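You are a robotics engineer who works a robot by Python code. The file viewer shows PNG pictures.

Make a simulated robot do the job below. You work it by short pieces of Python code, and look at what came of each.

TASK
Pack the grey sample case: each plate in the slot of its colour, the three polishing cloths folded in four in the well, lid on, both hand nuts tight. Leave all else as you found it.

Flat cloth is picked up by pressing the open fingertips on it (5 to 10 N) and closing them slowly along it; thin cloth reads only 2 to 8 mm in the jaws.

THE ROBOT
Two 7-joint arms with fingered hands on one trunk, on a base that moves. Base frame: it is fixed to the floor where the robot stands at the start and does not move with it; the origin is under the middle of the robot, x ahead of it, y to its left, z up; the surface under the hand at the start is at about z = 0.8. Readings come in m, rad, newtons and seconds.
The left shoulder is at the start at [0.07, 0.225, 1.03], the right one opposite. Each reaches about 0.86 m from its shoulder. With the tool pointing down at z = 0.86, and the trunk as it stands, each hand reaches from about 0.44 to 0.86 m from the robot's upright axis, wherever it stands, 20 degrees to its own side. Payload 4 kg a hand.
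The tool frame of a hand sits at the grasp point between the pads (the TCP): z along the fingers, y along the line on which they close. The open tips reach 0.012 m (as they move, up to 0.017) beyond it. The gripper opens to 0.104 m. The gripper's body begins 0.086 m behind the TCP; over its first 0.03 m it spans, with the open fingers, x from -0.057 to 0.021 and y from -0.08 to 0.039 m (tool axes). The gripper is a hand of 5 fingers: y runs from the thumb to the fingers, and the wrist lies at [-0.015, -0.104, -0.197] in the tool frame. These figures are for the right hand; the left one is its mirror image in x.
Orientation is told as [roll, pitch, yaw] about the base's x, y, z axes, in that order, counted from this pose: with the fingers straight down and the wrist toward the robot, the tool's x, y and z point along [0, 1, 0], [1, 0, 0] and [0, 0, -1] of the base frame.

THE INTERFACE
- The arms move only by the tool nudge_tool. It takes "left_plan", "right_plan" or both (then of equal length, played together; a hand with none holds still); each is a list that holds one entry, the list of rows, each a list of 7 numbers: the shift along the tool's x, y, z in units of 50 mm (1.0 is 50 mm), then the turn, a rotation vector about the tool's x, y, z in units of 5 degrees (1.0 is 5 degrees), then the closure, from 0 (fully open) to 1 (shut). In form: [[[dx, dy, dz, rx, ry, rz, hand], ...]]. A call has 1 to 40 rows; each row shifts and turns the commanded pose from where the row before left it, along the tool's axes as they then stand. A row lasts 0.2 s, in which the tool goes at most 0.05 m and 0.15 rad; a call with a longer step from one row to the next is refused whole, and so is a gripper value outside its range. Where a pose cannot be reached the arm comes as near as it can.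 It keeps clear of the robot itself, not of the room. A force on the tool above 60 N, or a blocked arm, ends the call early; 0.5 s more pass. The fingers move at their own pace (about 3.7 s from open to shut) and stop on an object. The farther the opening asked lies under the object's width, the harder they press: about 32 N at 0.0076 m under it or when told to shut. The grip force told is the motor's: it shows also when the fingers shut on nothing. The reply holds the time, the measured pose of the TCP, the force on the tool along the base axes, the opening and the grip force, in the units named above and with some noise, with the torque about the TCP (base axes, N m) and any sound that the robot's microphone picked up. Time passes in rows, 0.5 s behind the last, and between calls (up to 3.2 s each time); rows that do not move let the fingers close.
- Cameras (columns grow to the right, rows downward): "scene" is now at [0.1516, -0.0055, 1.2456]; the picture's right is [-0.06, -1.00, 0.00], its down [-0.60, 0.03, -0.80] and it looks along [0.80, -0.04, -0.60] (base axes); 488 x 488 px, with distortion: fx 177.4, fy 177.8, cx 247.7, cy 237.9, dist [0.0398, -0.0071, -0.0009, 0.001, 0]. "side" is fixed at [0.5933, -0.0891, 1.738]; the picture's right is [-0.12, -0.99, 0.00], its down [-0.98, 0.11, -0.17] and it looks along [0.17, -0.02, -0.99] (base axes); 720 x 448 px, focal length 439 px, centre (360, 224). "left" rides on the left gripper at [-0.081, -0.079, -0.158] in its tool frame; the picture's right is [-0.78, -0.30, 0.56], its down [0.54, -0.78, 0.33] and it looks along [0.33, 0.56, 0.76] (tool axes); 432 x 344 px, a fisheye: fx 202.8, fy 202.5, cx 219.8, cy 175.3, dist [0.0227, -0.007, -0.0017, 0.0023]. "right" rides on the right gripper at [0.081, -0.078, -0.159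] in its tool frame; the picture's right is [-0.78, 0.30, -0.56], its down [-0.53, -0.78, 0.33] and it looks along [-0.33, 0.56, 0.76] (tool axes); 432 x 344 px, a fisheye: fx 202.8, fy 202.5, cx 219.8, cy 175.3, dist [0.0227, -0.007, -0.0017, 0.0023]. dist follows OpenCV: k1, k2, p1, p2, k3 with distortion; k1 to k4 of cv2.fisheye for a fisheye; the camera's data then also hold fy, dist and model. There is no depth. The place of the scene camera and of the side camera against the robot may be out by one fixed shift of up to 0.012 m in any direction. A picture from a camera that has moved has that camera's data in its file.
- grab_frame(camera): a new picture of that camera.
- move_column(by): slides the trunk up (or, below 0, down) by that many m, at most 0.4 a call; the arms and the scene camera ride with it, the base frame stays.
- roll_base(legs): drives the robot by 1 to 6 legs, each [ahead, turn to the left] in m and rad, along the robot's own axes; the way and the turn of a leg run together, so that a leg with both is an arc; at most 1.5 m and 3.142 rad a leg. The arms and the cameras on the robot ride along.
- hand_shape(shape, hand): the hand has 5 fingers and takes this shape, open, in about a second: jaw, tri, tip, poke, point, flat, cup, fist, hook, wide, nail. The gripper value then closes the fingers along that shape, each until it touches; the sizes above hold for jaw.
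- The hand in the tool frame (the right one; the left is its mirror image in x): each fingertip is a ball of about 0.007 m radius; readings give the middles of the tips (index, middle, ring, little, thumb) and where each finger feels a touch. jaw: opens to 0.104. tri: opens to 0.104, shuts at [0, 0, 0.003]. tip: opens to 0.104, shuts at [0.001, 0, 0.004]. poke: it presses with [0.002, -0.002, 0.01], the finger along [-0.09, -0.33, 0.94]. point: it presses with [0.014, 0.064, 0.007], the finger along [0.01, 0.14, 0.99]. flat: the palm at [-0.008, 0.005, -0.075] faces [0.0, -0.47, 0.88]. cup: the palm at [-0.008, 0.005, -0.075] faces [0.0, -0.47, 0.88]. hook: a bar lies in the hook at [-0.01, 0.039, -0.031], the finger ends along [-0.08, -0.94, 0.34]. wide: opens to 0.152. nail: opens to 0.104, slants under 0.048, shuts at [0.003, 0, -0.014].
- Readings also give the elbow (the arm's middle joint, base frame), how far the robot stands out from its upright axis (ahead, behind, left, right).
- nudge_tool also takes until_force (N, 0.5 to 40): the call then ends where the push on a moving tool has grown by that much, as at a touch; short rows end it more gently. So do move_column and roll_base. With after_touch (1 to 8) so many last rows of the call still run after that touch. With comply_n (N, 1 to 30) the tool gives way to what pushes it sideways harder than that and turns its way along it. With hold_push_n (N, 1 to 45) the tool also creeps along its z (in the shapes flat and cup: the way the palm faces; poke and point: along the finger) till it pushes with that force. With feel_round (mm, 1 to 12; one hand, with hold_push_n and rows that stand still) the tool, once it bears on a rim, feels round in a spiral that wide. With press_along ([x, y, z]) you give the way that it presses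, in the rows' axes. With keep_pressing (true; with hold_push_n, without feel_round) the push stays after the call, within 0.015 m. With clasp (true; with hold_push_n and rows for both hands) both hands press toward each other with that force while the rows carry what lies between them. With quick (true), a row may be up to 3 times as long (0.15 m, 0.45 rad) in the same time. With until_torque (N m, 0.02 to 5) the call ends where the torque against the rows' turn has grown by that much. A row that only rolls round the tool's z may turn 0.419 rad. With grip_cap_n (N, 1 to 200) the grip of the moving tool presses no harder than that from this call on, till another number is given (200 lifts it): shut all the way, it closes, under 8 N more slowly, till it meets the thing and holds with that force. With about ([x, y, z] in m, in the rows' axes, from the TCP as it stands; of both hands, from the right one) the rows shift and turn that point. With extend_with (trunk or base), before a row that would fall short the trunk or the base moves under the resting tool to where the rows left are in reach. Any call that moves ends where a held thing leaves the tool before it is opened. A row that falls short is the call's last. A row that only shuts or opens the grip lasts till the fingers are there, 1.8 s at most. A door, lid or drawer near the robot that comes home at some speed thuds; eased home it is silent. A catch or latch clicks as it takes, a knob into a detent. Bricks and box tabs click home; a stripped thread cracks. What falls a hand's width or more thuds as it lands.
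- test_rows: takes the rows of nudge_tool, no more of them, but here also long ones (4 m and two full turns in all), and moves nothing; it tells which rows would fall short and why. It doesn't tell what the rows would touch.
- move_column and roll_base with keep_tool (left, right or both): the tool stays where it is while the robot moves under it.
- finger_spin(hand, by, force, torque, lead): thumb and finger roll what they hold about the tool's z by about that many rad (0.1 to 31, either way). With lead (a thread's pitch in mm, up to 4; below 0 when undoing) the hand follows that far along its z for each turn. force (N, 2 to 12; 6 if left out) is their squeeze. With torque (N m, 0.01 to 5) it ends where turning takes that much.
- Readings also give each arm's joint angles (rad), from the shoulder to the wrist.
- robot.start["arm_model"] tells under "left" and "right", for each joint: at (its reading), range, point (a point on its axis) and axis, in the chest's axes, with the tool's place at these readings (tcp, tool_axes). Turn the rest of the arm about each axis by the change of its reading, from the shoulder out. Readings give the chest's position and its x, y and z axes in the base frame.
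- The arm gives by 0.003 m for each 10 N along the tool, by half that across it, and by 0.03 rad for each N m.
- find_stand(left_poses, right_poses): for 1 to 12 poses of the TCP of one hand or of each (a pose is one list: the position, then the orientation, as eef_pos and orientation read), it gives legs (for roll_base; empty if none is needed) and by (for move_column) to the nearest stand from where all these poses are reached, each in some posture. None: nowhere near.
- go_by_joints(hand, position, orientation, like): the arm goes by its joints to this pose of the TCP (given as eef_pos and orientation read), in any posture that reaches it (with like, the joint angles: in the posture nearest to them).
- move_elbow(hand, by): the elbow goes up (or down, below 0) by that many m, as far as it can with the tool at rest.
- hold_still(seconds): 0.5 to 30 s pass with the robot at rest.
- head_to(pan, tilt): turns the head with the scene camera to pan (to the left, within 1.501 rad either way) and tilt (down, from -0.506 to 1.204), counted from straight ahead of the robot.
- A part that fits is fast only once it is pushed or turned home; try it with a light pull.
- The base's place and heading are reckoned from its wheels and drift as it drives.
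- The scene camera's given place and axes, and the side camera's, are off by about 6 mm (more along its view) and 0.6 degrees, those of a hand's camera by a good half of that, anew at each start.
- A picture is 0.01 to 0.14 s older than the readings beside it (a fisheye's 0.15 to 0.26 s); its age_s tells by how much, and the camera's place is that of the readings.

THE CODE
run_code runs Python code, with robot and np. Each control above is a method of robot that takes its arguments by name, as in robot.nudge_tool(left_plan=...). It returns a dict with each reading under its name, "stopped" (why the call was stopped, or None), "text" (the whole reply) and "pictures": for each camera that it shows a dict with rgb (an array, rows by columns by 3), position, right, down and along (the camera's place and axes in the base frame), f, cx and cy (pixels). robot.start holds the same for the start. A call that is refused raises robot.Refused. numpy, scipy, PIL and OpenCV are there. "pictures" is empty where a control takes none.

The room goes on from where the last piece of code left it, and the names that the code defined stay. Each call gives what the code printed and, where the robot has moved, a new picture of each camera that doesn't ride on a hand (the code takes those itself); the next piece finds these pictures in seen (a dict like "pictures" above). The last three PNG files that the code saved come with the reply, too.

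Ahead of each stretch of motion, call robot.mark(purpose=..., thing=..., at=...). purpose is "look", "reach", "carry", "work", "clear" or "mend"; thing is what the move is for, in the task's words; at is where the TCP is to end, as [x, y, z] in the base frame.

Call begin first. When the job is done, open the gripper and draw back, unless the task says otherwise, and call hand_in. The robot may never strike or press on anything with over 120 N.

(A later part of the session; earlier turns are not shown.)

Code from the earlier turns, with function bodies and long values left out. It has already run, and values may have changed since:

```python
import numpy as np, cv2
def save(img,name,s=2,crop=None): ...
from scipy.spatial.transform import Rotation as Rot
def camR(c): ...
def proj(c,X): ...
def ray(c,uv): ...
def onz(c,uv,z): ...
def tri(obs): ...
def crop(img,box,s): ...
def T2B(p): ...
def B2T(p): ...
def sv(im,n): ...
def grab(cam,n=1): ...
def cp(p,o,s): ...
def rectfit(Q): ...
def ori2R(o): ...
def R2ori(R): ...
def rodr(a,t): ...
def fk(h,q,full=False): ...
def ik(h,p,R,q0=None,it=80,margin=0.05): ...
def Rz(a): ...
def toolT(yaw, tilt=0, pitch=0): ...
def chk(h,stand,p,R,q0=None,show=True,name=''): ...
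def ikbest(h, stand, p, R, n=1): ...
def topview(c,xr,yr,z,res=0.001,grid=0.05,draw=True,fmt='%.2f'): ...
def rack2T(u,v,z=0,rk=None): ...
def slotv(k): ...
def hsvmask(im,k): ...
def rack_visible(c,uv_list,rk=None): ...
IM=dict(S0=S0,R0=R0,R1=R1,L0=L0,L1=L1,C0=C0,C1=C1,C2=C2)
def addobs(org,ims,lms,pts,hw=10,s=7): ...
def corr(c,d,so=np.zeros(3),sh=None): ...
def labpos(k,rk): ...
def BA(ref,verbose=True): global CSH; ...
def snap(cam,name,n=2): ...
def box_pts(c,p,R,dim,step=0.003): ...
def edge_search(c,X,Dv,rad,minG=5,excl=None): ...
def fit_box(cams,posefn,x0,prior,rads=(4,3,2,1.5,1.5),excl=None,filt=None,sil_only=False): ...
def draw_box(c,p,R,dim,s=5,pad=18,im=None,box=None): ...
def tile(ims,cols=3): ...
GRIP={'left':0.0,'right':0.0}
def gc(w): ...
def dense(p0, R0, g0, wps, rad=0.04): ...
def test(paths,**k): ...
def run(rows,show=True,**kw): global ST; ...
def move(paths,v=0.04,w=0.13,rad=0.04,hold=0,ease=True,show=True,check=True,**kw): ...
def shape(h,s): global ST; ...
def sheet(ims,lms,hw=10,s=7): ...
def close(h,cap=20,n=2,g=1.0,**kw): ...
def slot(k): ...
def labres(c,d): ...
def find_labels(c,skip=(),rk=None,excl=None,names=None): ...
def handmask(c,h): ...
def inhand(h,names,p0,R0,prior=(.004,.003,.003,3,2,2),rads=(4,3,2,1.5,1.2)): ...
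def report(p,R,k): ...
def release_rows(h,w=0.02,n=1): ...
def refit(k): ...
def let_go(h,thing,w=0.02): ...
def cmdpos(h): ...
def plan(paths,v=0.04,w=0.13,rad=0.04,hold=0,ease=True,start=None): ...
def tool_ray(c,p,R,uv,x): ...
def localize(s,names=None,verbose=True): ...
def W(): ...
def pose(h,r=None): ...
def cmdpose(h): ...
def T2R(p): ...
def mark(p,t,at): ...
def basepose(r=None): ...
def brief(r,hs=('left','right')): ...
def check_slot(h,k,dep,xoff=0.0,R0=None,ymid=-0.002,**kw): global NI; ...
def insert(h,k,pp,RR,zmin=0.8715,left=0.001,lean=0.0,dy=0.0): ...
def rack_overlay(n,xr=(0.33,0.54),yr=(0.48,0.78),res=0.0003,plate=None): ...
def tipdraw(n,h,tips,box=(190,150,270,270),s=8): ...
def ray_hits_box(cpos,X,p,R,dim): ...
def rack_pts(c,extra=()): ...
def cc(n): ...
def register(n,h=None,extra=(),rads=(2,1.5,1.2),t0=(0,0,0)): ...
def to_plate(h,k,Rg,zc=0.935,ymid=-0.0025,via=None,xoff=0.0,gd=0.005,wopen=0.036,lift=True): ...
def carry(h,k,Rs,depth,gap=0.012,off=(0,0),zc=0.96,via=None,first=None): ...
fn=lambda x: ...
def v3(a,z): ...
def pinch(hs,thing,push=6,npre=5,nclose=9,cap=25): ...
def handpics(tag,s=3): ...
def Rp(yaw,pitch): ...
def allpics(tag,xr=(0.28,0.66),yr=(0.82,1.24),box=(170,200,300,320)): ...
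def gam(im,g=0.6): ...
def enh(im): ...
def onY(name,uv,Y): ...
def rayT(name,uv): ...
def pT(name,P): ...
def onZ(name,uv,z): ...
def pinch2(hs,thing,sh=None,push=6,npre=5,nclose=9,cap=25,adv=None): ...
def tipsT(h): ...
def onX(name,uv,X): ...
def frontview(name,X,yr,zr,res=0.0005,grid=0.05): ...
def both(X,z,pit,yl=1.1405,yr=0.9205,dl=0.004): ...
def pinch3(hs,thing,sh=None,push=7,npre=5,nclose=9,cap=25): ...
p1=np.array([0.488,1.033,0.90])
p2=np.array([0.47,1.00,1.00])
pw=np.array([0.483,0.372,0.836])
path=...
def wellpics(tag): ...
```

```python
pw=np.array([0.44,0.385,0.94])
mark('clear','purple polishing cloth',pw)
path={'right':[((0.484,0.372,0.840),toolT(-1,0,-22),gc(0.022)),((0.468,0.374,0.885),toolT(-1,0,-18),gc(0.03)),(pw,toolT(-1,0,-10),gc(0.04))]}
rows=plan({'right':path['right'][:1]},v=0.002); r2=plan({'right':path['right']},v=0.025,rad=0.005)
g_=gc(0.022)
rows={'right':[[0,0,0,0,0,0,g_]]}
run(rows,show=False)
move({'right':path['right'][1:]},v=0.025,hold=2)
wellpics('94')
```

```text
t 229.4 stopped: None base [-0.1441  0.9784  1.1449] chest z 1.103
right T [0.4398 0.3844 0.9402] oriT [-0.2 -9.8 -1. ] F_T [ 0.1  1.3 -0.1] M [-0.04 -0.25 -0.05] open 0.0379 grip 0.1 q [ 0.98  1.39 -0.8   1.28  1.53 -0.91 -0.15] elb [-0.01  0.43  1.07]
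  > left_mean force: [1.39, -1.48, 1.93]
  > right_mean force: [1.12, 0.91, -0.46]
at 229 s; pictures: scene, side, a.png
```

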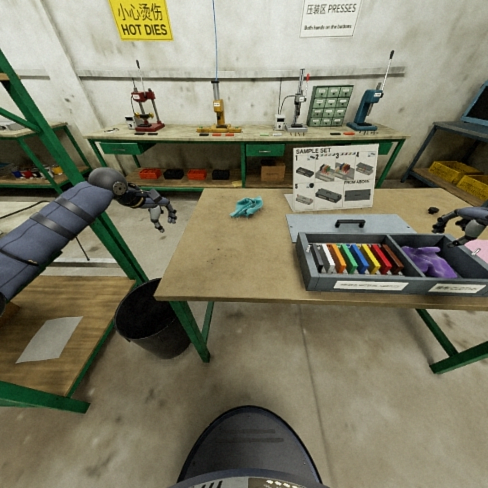

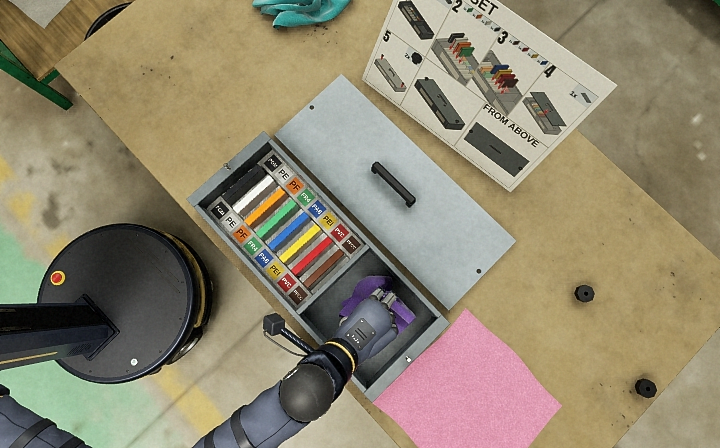

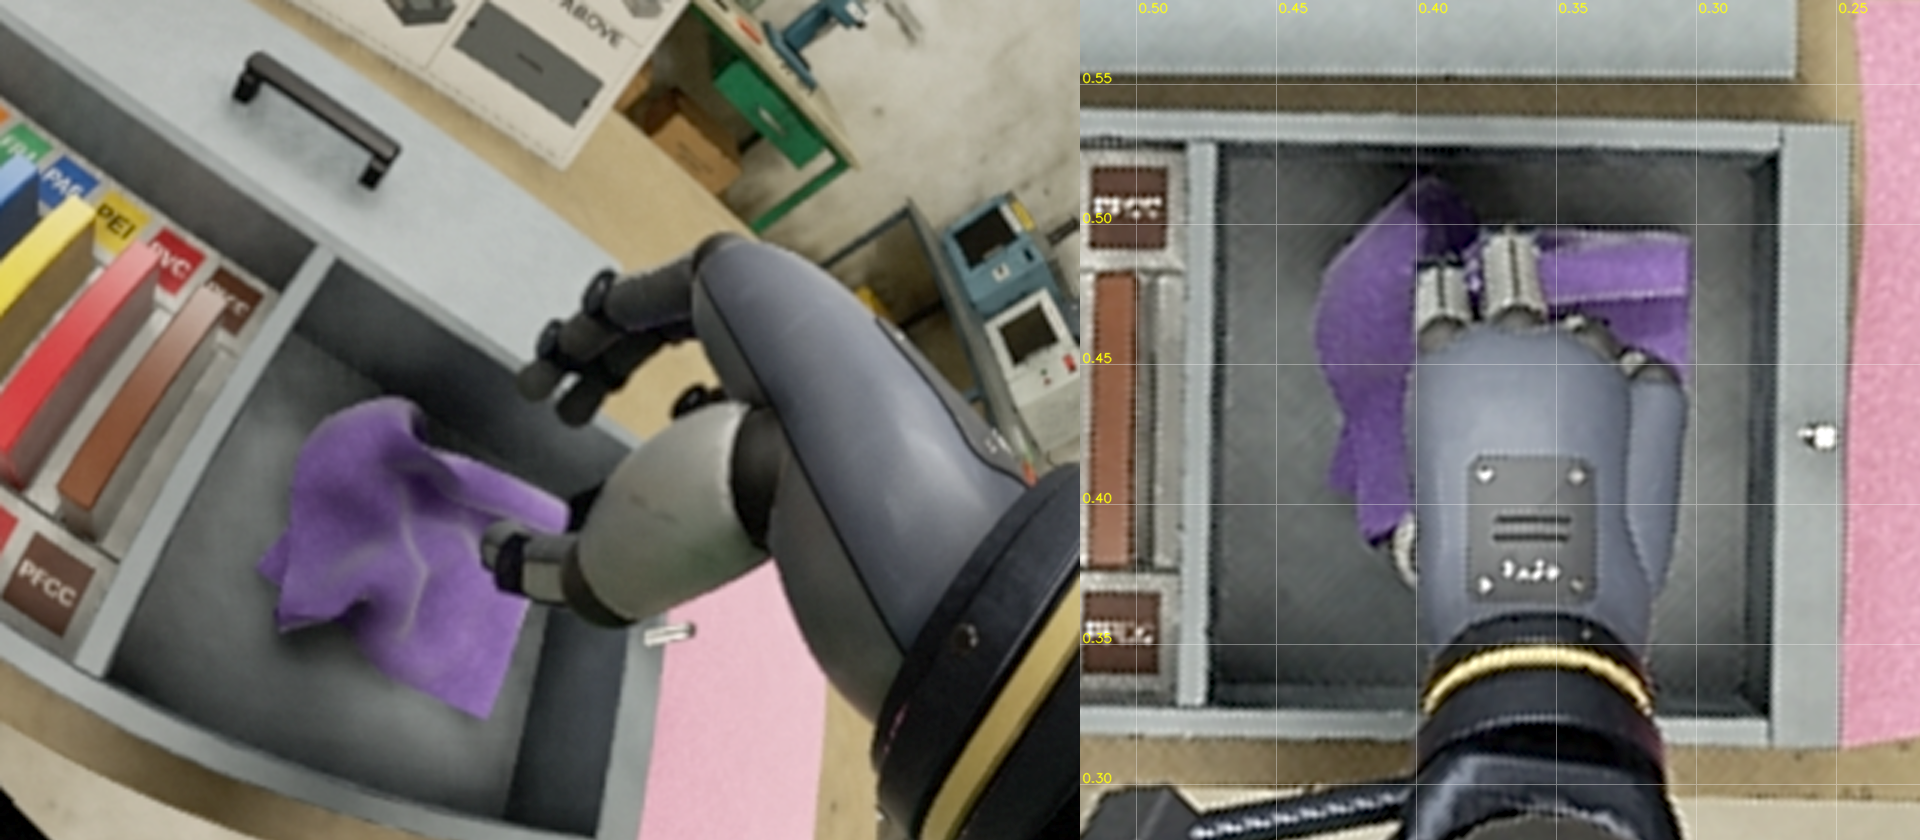

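```python
snap('right','R94',6); snap('scene','C94',8)
sv(np.hstack([gam(topview(cc('R94'),(0.31,0.55),(0.25,0.49),0.818,0.24/840,0.02),0.8),gam(crop(IM['R94']['rgb'],(110,175,245,310),6.2223),0.8)[:840]]),'a.png')
sv(gam(crop(IM['C94']['rgb'],(385,225,488,295),12),0.7),'b.png')
print(cc('R94')['position'],B2T(cc('R94')['position']),B2T(cc('C94')['position']),B2T(cc('S94')['position']))
```

```text
[0.5773 0.0177 1.0808] [0.3414 0.4658 1.0808] [0.0056 0.9798 1.3208] [0.4416 0.4096 1.7451]
at 229 s; pictures: a.png, b.png
```

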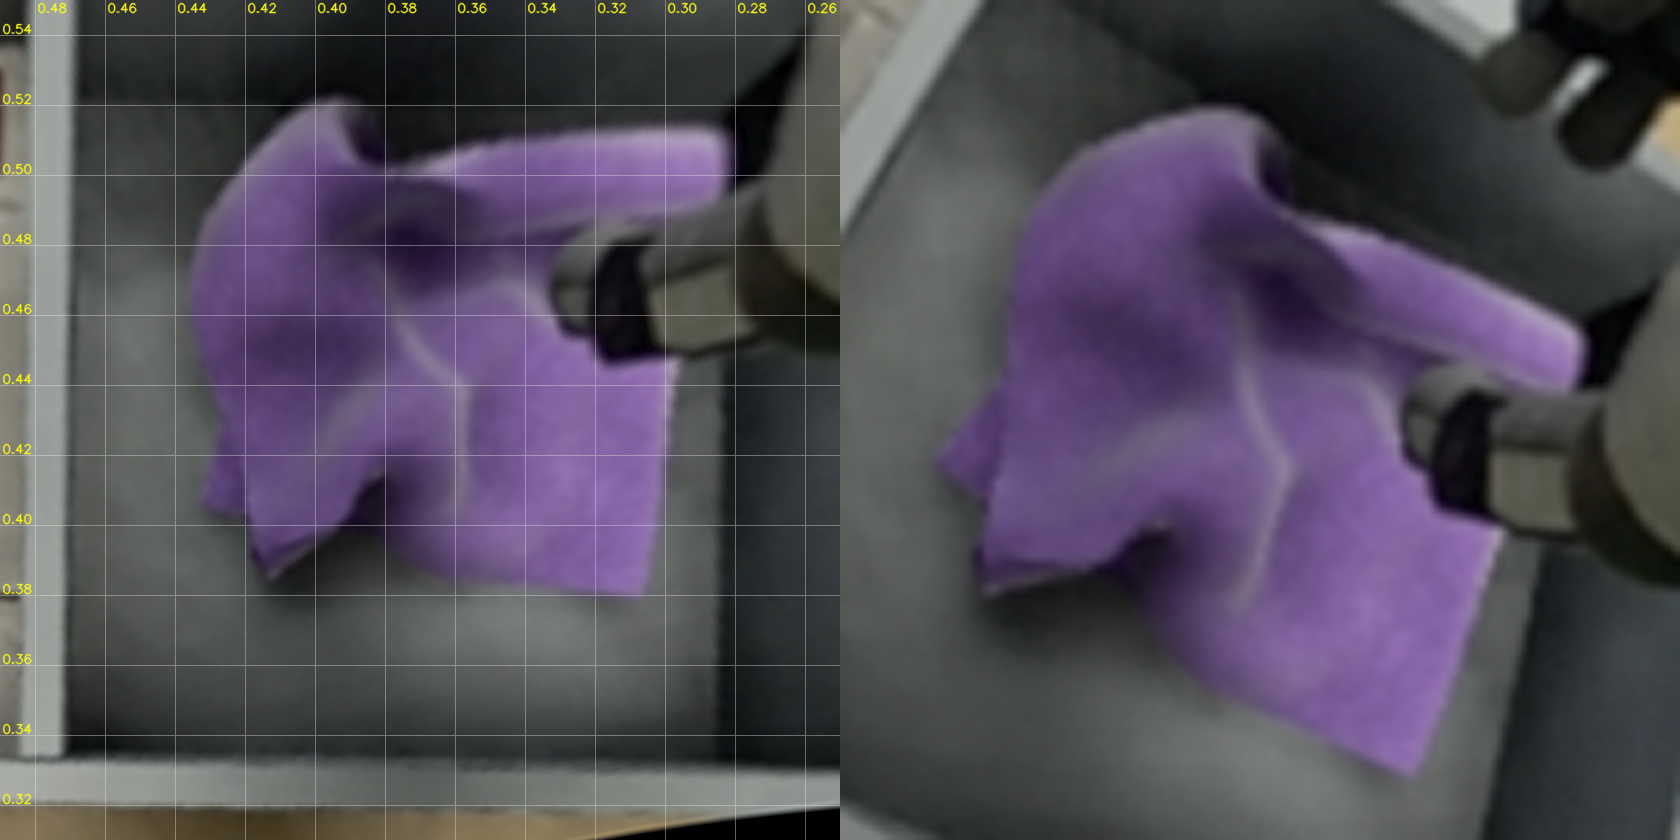

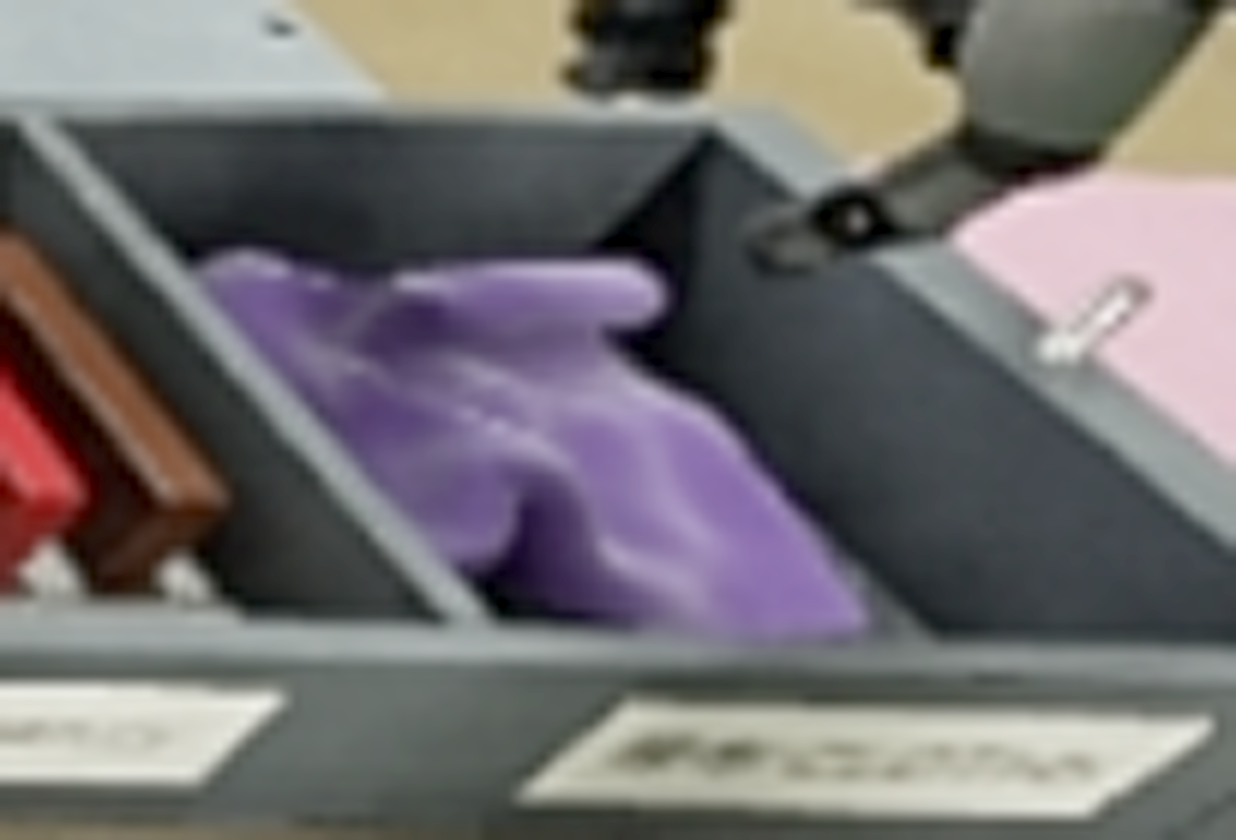

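```python
yaw=-50; Rm=toolT(yaw); u=np.array([np.cos(np.radians(yaw)),np.sin(np.radians(yaw)),0])
thumb=np.array([0.413,0.412,0]); w0=0.054; pc=thumb+u*(w0/2+0.008); pc[2]=0.834
print(pc, pc+u*(w0/2+0.007))
mark('mend','purple polishing cloth',pc)
move({'right':[(pc+[0,0,0.06],Rm,gc(w0)),(pc,Rm,gc(w0))]},v=0.022,rad=0.02,hold=1)
wellpics('95')
```

```text
[0.4355 0.3852 0.834 ] [0.4574 0.3591 0.834 ]
t 232.2 stopped: None base [-0.1441  0.9784  1.1449] chest z 1.1036
right T [0.4357 0.3845 0.8332] oriT [ -0.1  -0.2 -49.9] F_T [2.3 1.9 0.9] M [ 0.03  0.22 -0.32] open 0.0526 grip 0.0 q [ 0.96  1.22 -0.95  1.32  0.81 -1.2   1.05] elb [0.04 0.44 1.04]
at 232 s; pictures: scene, side, a.png
```

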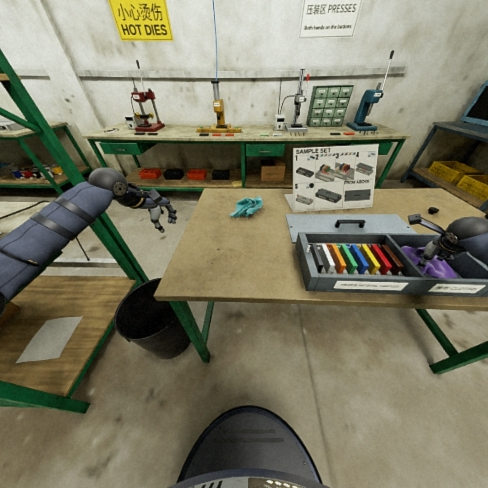

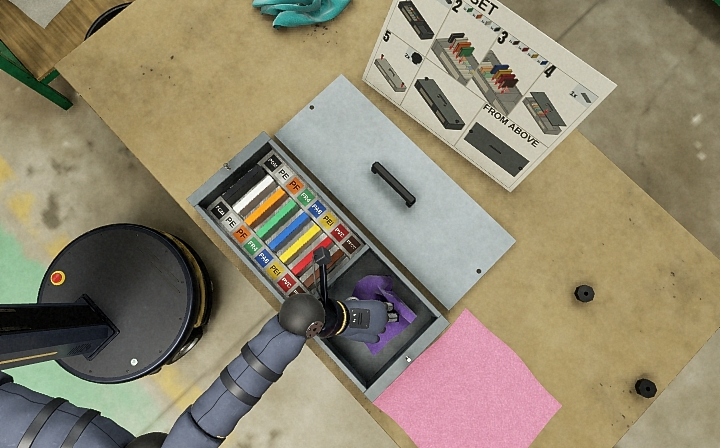

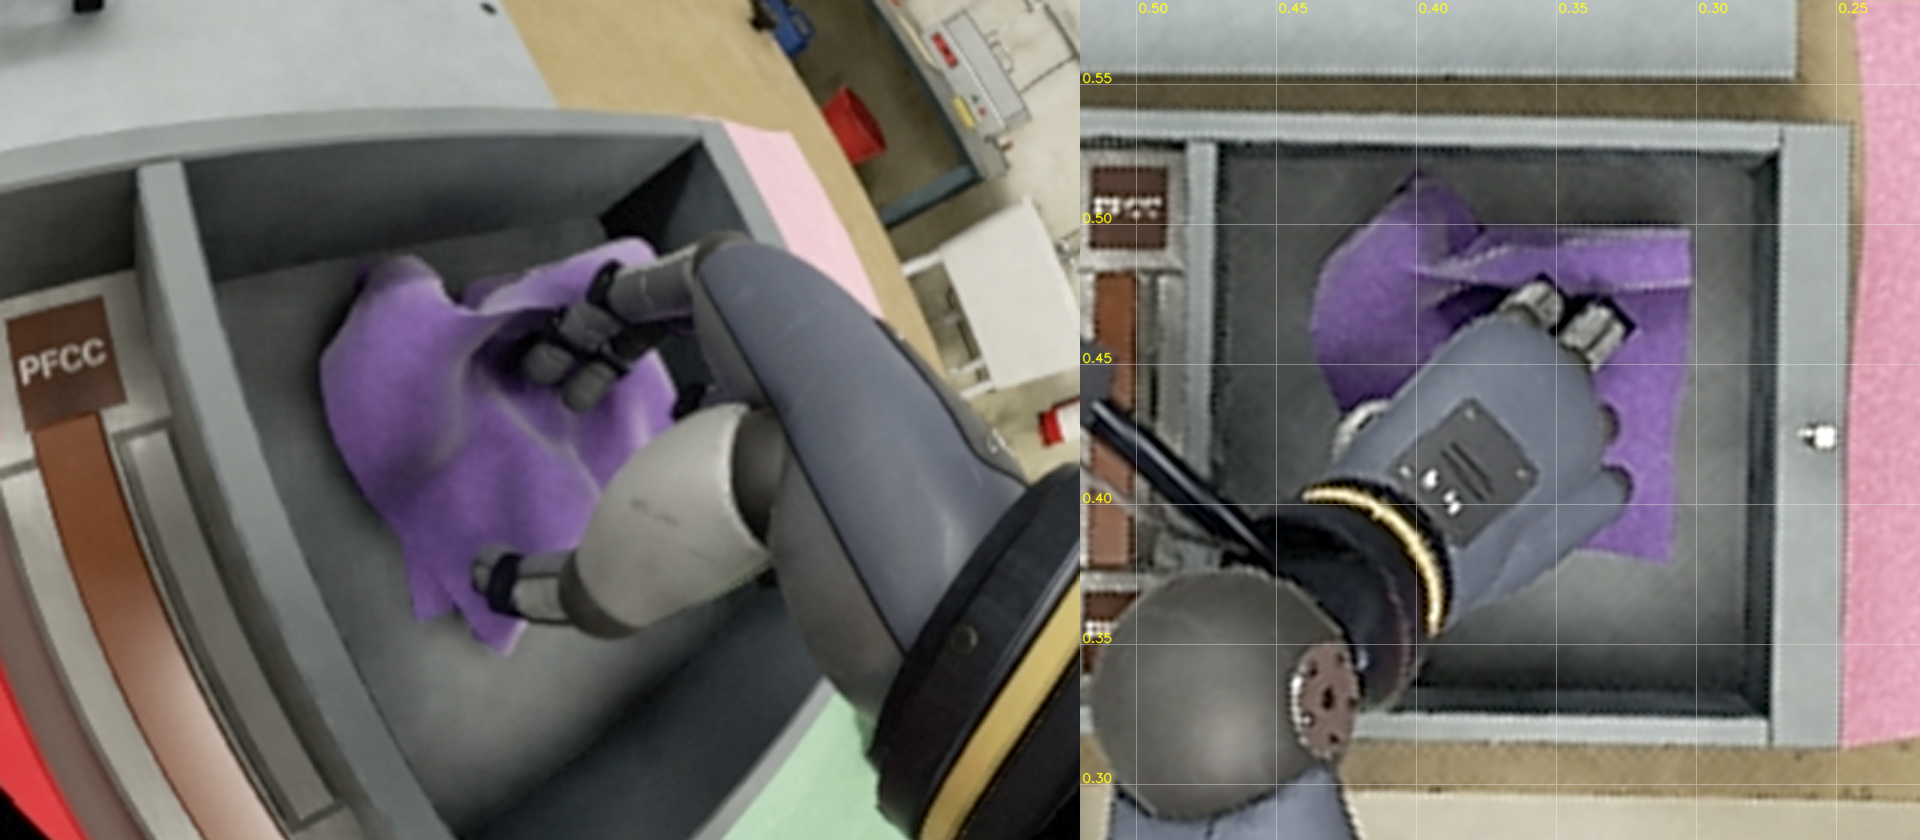

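```python
p0,R0=cmdpose('right'); pe=np.array([0.428,0.392,p0[2]]); Re=toolT(-36)
mark('mend','purple polishing cloth',[0.428,0.392,0.823])
n=8; rows=[[0,0,0.004/0.05,0,0,0,GRIP['right']]]+[[0,0,0,0,0,0,GRIP['right']]]*4
p,R=p0,R0
for i in range(1,n+1):
    pn=p0+(pe-p0)*i/n; Rn=toolT(-50+14*i/n)
    rows.append([*map(float,R.T@(pn-p)/0.05),*map(float,Rot.from_matrix(R.T@Rn).as_rotvec()/np.radians(5)),gc(0.054+(0.088-0.054)*i/n)]); p,R=pn,Rn
rows.append([0,0,0,0,0,0,rows[-1][6]])
run({'right':rows},hold_push_n=4)
print(tipsT('right'))
wellpics('96')
```

```text
t 235.5 stopped: None base [-0.1441  0.9784  1.1449] chest z 1.1036
right T [0.4277 0.3918 0.8216] oriT [ -0.1  -0.5 -36.3] F_T [2.5 0.9 1.4] M [-0.35 -0.02 -0.28] open 0.0916 grip 0.0 q [ 0.89  1.29 -0.95  1.37  0.93 -1.01  0.84] elb [0.01 0.44 1.04]
[[0.4757 0.366  0.8184]
 [0.4651 0.3532 0.8189]
 [0.406  0.3762 0.8765]
 [0.3994 0.3671 0.8833]
 [0.3855 0.4224 0.8177]]
at 236 s; pictures: scene, side, a.png
```

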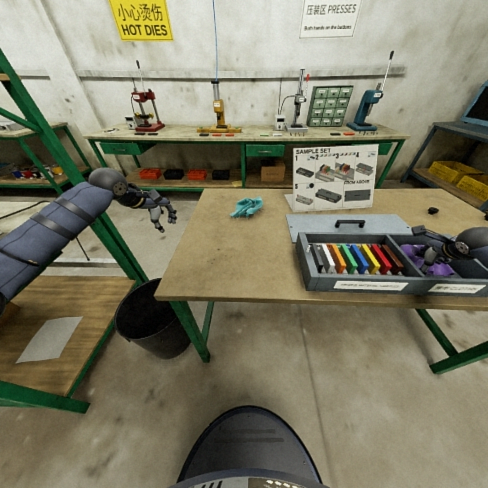

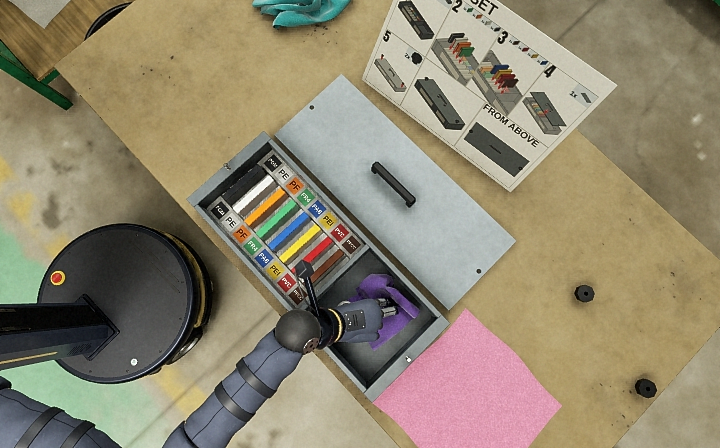

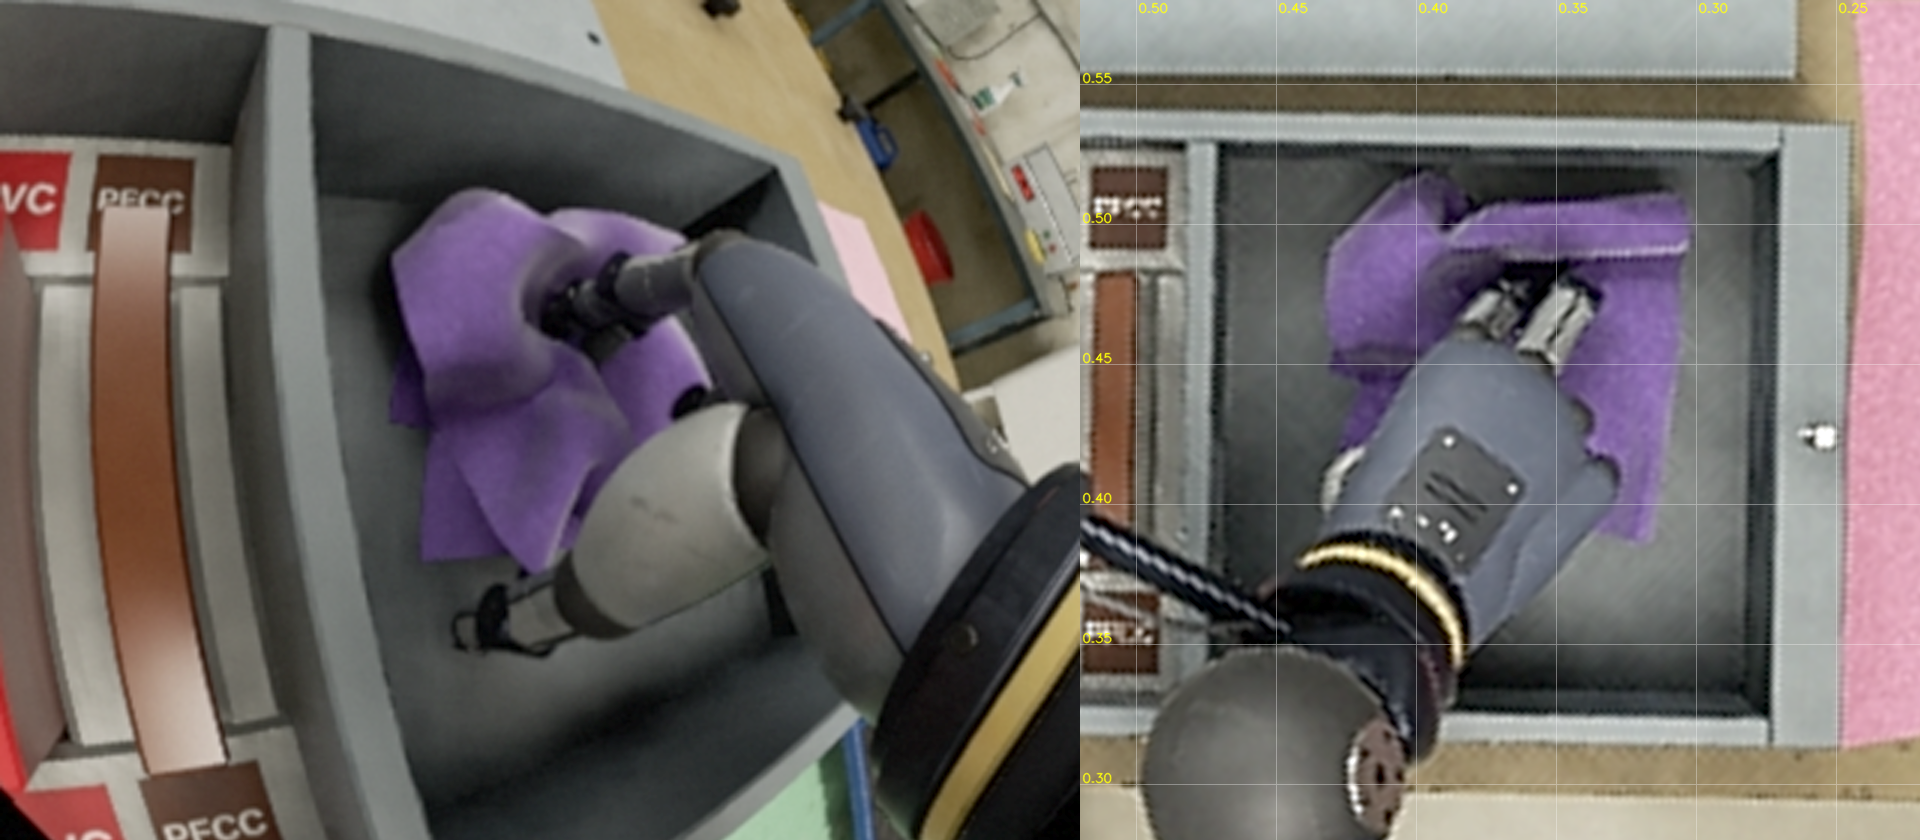

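```python
def tip_pose(fp,R,w):  # TCP so that the finger pair's middle is at fp
    return np.array(fp)-R@np.array([0,w/2+0.0068,0.0035])
zf=0.8180
Ra=toolT(-32,0,10); Rb=toolT(-12,0,14)
pa=tip_pose((0.4695,0.360,zf),Ra,0.085); pb=tip_pose((0.437,0.364,zf),Rb,0.055)
print(pa,pb,pb+Rb@[0,-0.035,0.003])
mark('mend','purple polishing cloth',pb)
move({'right':[(pa,Ra,gc(0.085)),(pb,Rb,gc(0.055))]},v=0.008,w=0.08,rad=0.003,hold=1,hold_push_n=5)
print(tipsT('right'))
wellpics('97')
```

```text
[0.4288 0.3854 0.83  ] [0.4053 0.3707 0.8297] [0.3713 0.378  0.8353]
t 237.9 stopped: None base [-0.1441  0.9784  1.1449] chest z 1.1036
right T [0.4073 0.3735 0.8303] oriT [  0.3  13.2 -11.7] F_T [3.6 3.4 5.2] M [ 0.17 -0.31 -0.06] open 0.0558 grip 0.1 q [ 0.99  1.21 -0.88  1.03  1.34 -1.18 -0.02] elb [0.04 0.45 1.04]
[[0.4434 0.3752 0.8177]
 [0.4379 0.359  0.8187]
 [0.4076 0.3475 0.8863]
 [0.4062 0.3364 0.8927]
 [0.374  0.3797 0.8354]]
at 238 s; pictures: scene, side, a.png
```

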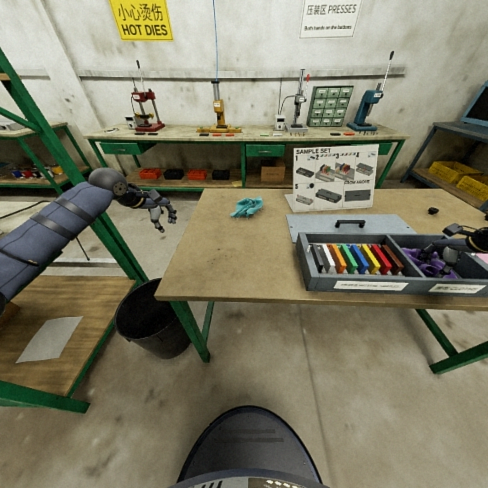

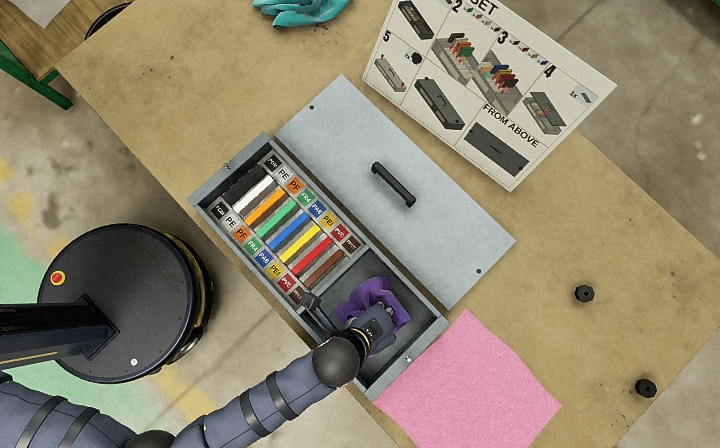

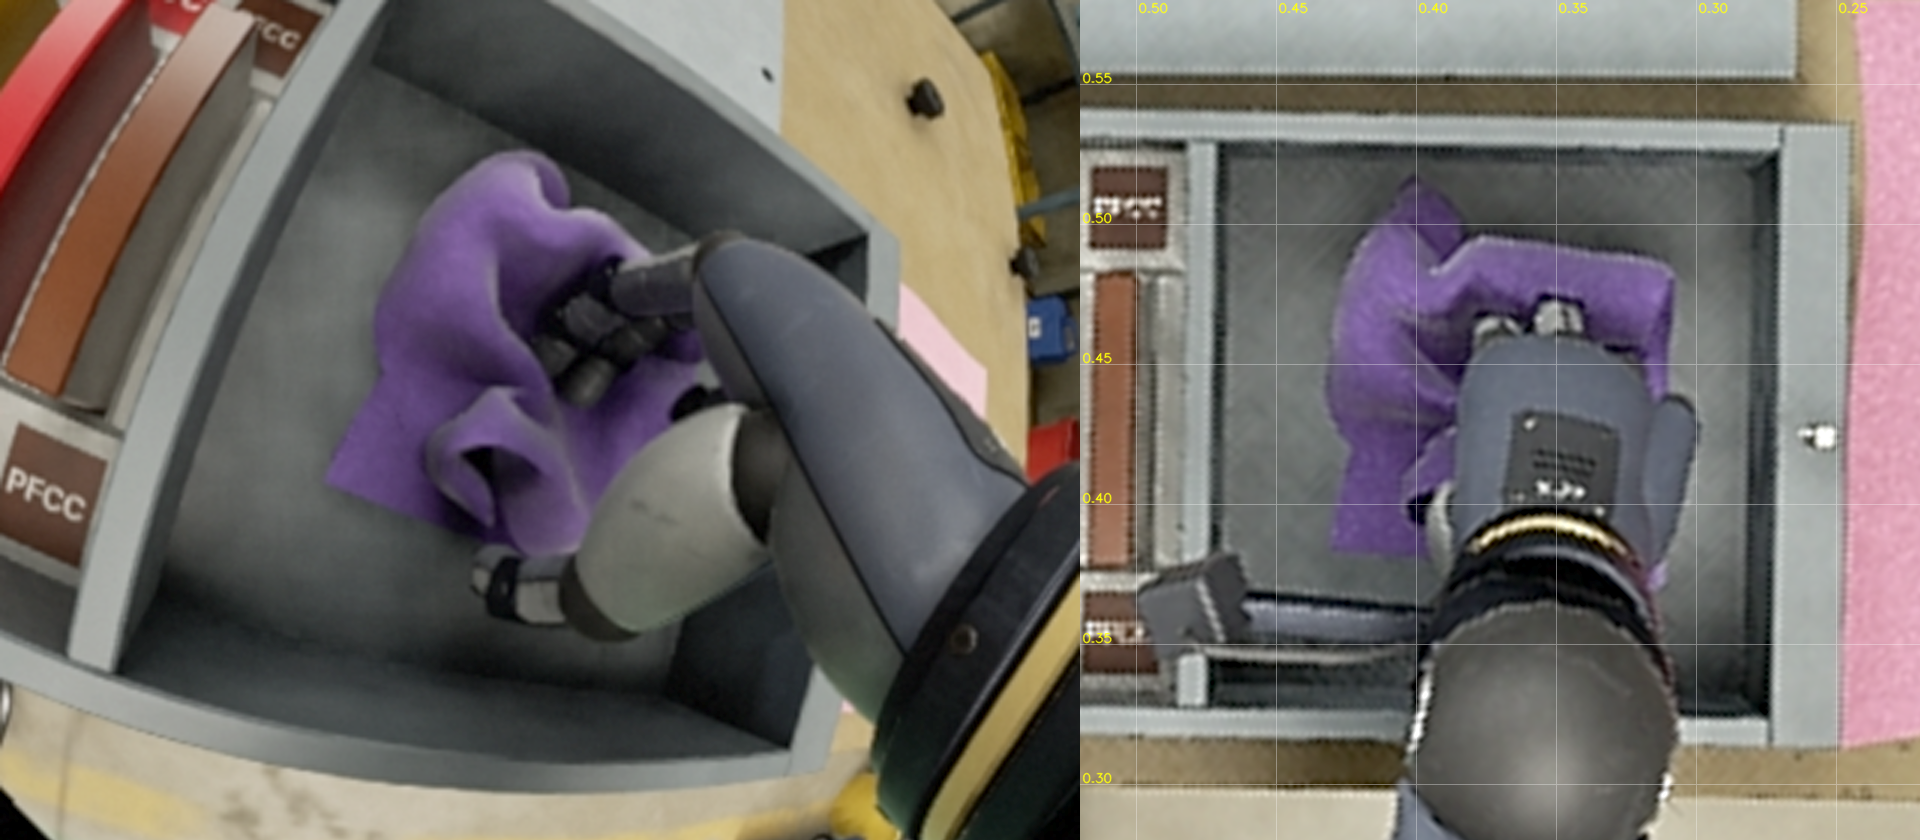

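```python
Rg=toolT(-7,0,-12); pg=np.array([0.475,0.366,0.828])
mark('mend','purple polishing cloth',pg)
move({'right':[((0.412,0.373,0.875),toolT(-10,0,5),gc(0.045)),((0.474,0.366,0.880),Rg,gc(0.034)),((0.4755,0.366,0.862),Rg,gc(0.034))]},v=0.02,rad=0.012,hold=2)
print(tipsT('right'))
wellpics('98')
```

```text
t 240.2 stopped: None base [-0.1441  0.9784  1.1449] chest z 1.1036
right T [0.4754 0.3656 0.8621] oriT [  0.  -12.1  -7.1] F_T [2.9 0.4 1.3] M [-0.08  0.32  0.  ] open 0.0331 grip 0.2 q [ 0.86  1.25 -0.78  1.12  1.42 -0.72 -0.11] elb [0.02 0.44 1.04]
  > left_mean force: [0.58, -0.95, -0.04]
  > right_mean force: [1.99, -1.73, 1.82]
[[0.5008 0.3708 0.8641]
 [0.498  0.3542 0.8643]
 [0.4538 0.3432 0.9149]
 [0.4501 0.3315 0.9211]
 [0.4517 0.368  0.8536]]
at 240 s; pictures: scene, side, a.png
```

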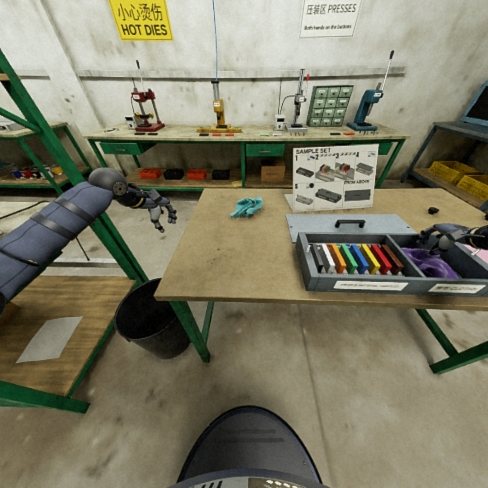

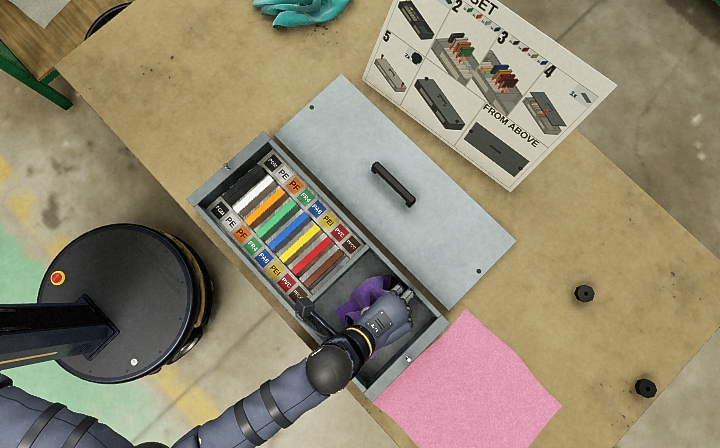

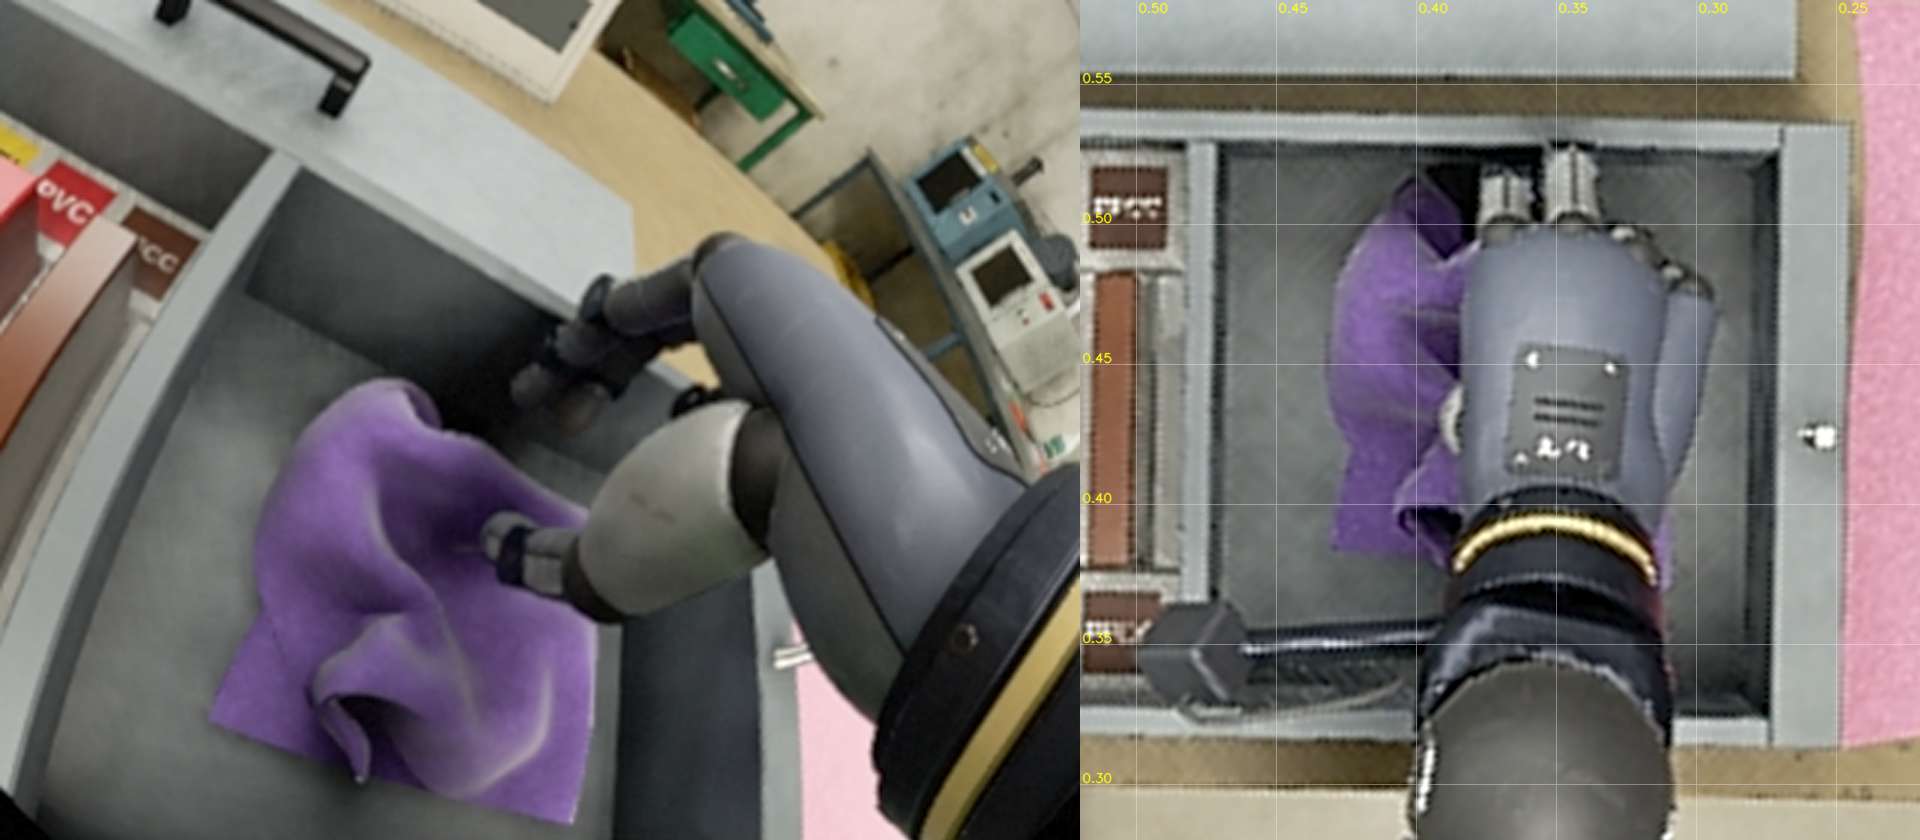

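```python
for uv in [(490,460),(520,480),(560,503),(465,437)]:
    u=(uv[0]/3+40,uv[1]/3+60); print(uv,[onZ('R98',u,z).round(4).tolist() for z in (0.83,0.84,0.85)])
sv(np.hstack([gam(topview(cc('R98'),(0.31,0.55),(0.25,0.49),0.84,0.24/840,0.02),0.7),gam(topview(cc('S98'),(0.31,0.55),(0.25,0.49),0.88,0.24/840,0.02),0.7)]),'a.png')
```

```text
(490, 460) [[0.4923, 0.3625, 0.83], [0.4857, 0.3681, 0.84], [0.4791, 0.3737, 0.85]]
(520, 480) [[0.4894, 0.3487, 0.83], [0.483, 0.3551, 0.84], [0.4765, 0.3615, 0.85]]
(560, 503) [[0.4867, 0.3294, 0.83], [0.4804, 0.337, 0.84], [0.4741, 0.3445, 0.85]]
(465, 437) [[0.4971, 0.3741, 0.83], [0.4902, 0.379, 0.84], [0.4833, 0.3839, 0.85]]
at 240 s; pictures: a.png
```

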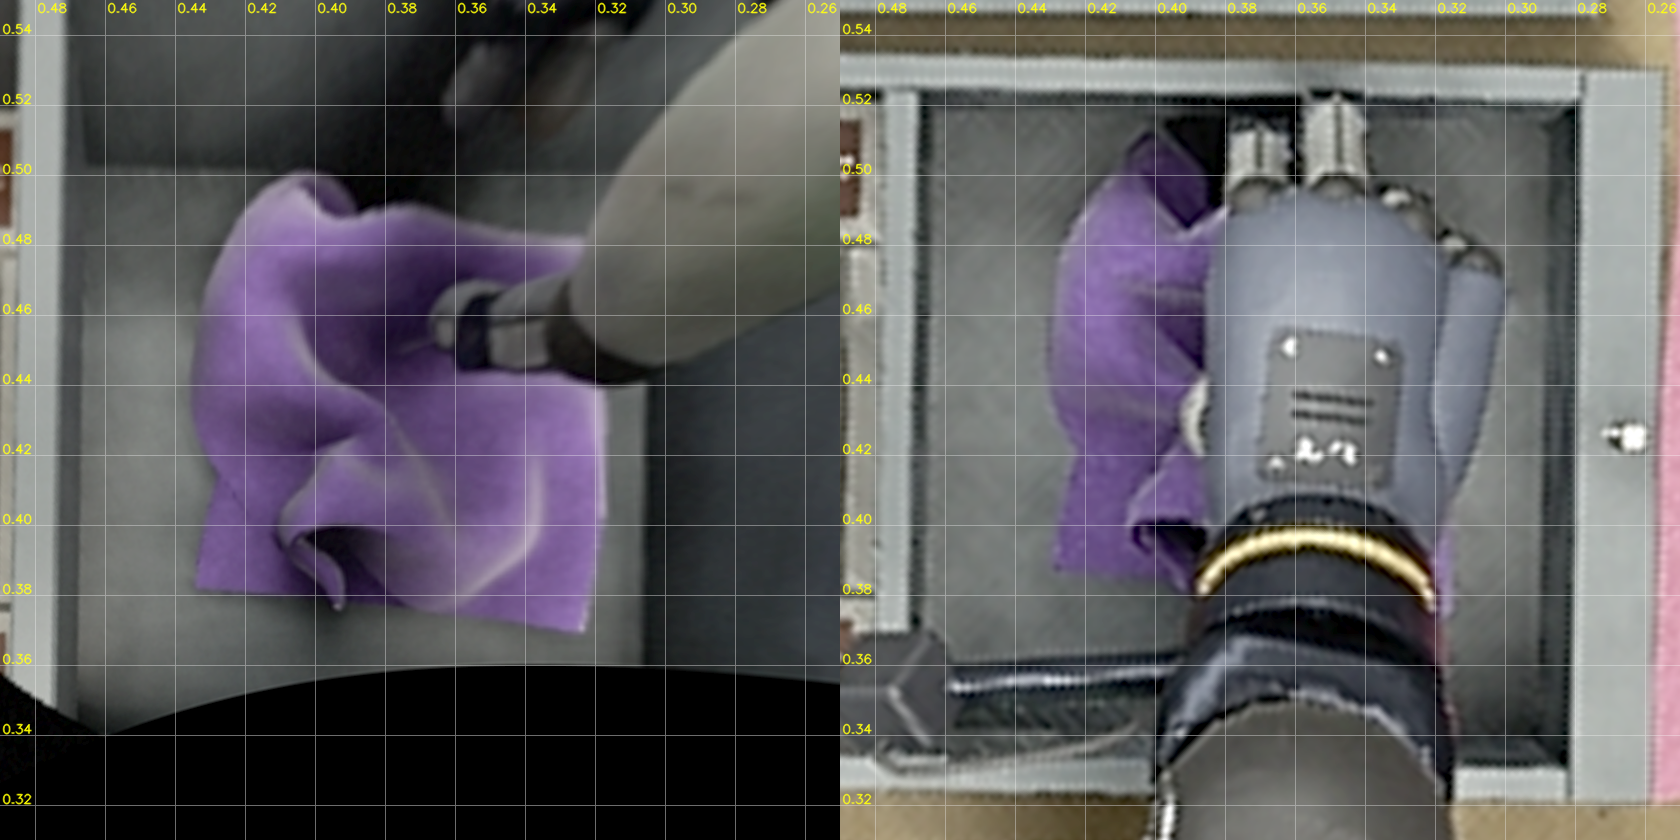

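```python
mark('mend','purple polishing cloth',[0.473,0.367,0.824])
move({'right':[((0.4745,0.367,0.856),toolT(-6,0,-20),gc(0.032)),((0.4745,0.367,0.836),toolT(-6,0,-20),gc(0.030)),((0.4735,0.367,0.8265),toolT(-6,0,-13),gc(0.022))]},v=0.008,w=0.08,rad=0.004,hold=0)
print(tipsT('right'))
g0=GRIP['right']
run({'right':[[0,0,0,0,0,0,g0]]*2+[[0,0,0,0,0,0,1.0]]*6},hold_push_n=5,grip_cap_n=25)
print(tipsT('right'))
wellpics('99')
```

```text
t 242.3 stopped: None base [-0.1441  0.9784  1.1449] chest z 1.1036
right T [0.4731 0.3671 0.8271] oriT [ -0.1 -13.1  -6.1] F_T [-0.   0.3 -1.4] M [-0.   -0.38  0.1 ] open 0.0161 grip 6.0 q [ 0.77  1.24 -0.77  1.1   1.48 -0.62 -0.17] elb [0.02 0.44 1.03]
[[0.4863 0.3744 0.8267]
 [0.4838 0.3574 0.8293]
 [0.4485 0.3443 0.8847]
 [0.448  0.3335 0.8909]
 [0.4691 0.3701 0.8269]]
t 244.8 stopped: None base [-0.1441  0.9784  1.1449] chest z 1.1036
right T [0.475  0.367  0.8223] oriT [ -0.1 -13.4  -6.2] F_T [-0.1  1.2  4.5] M [-0.07 -0.16 -0.04] open 0.0042 grip 25.3 q [ 0.76  1.22 -0.77  1.08  1.48 -0.61 -0.19] elb [0.02 0.44 1.02]
  > left_mean force: [0.62, -0.96, -0.06]
  > right_mean force: [0.42, -0.01, 3.25]
[[0.4846 0.3781 0.8204]
 [0.4831 0.3569 0.8216]
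 [0.4532 0.3448 0.8843]
 [0.4491 0.3329 0.8897]
 [0.4698 0.367  0.8196]]
at 245 s; pictures: scene, side, a.png
```

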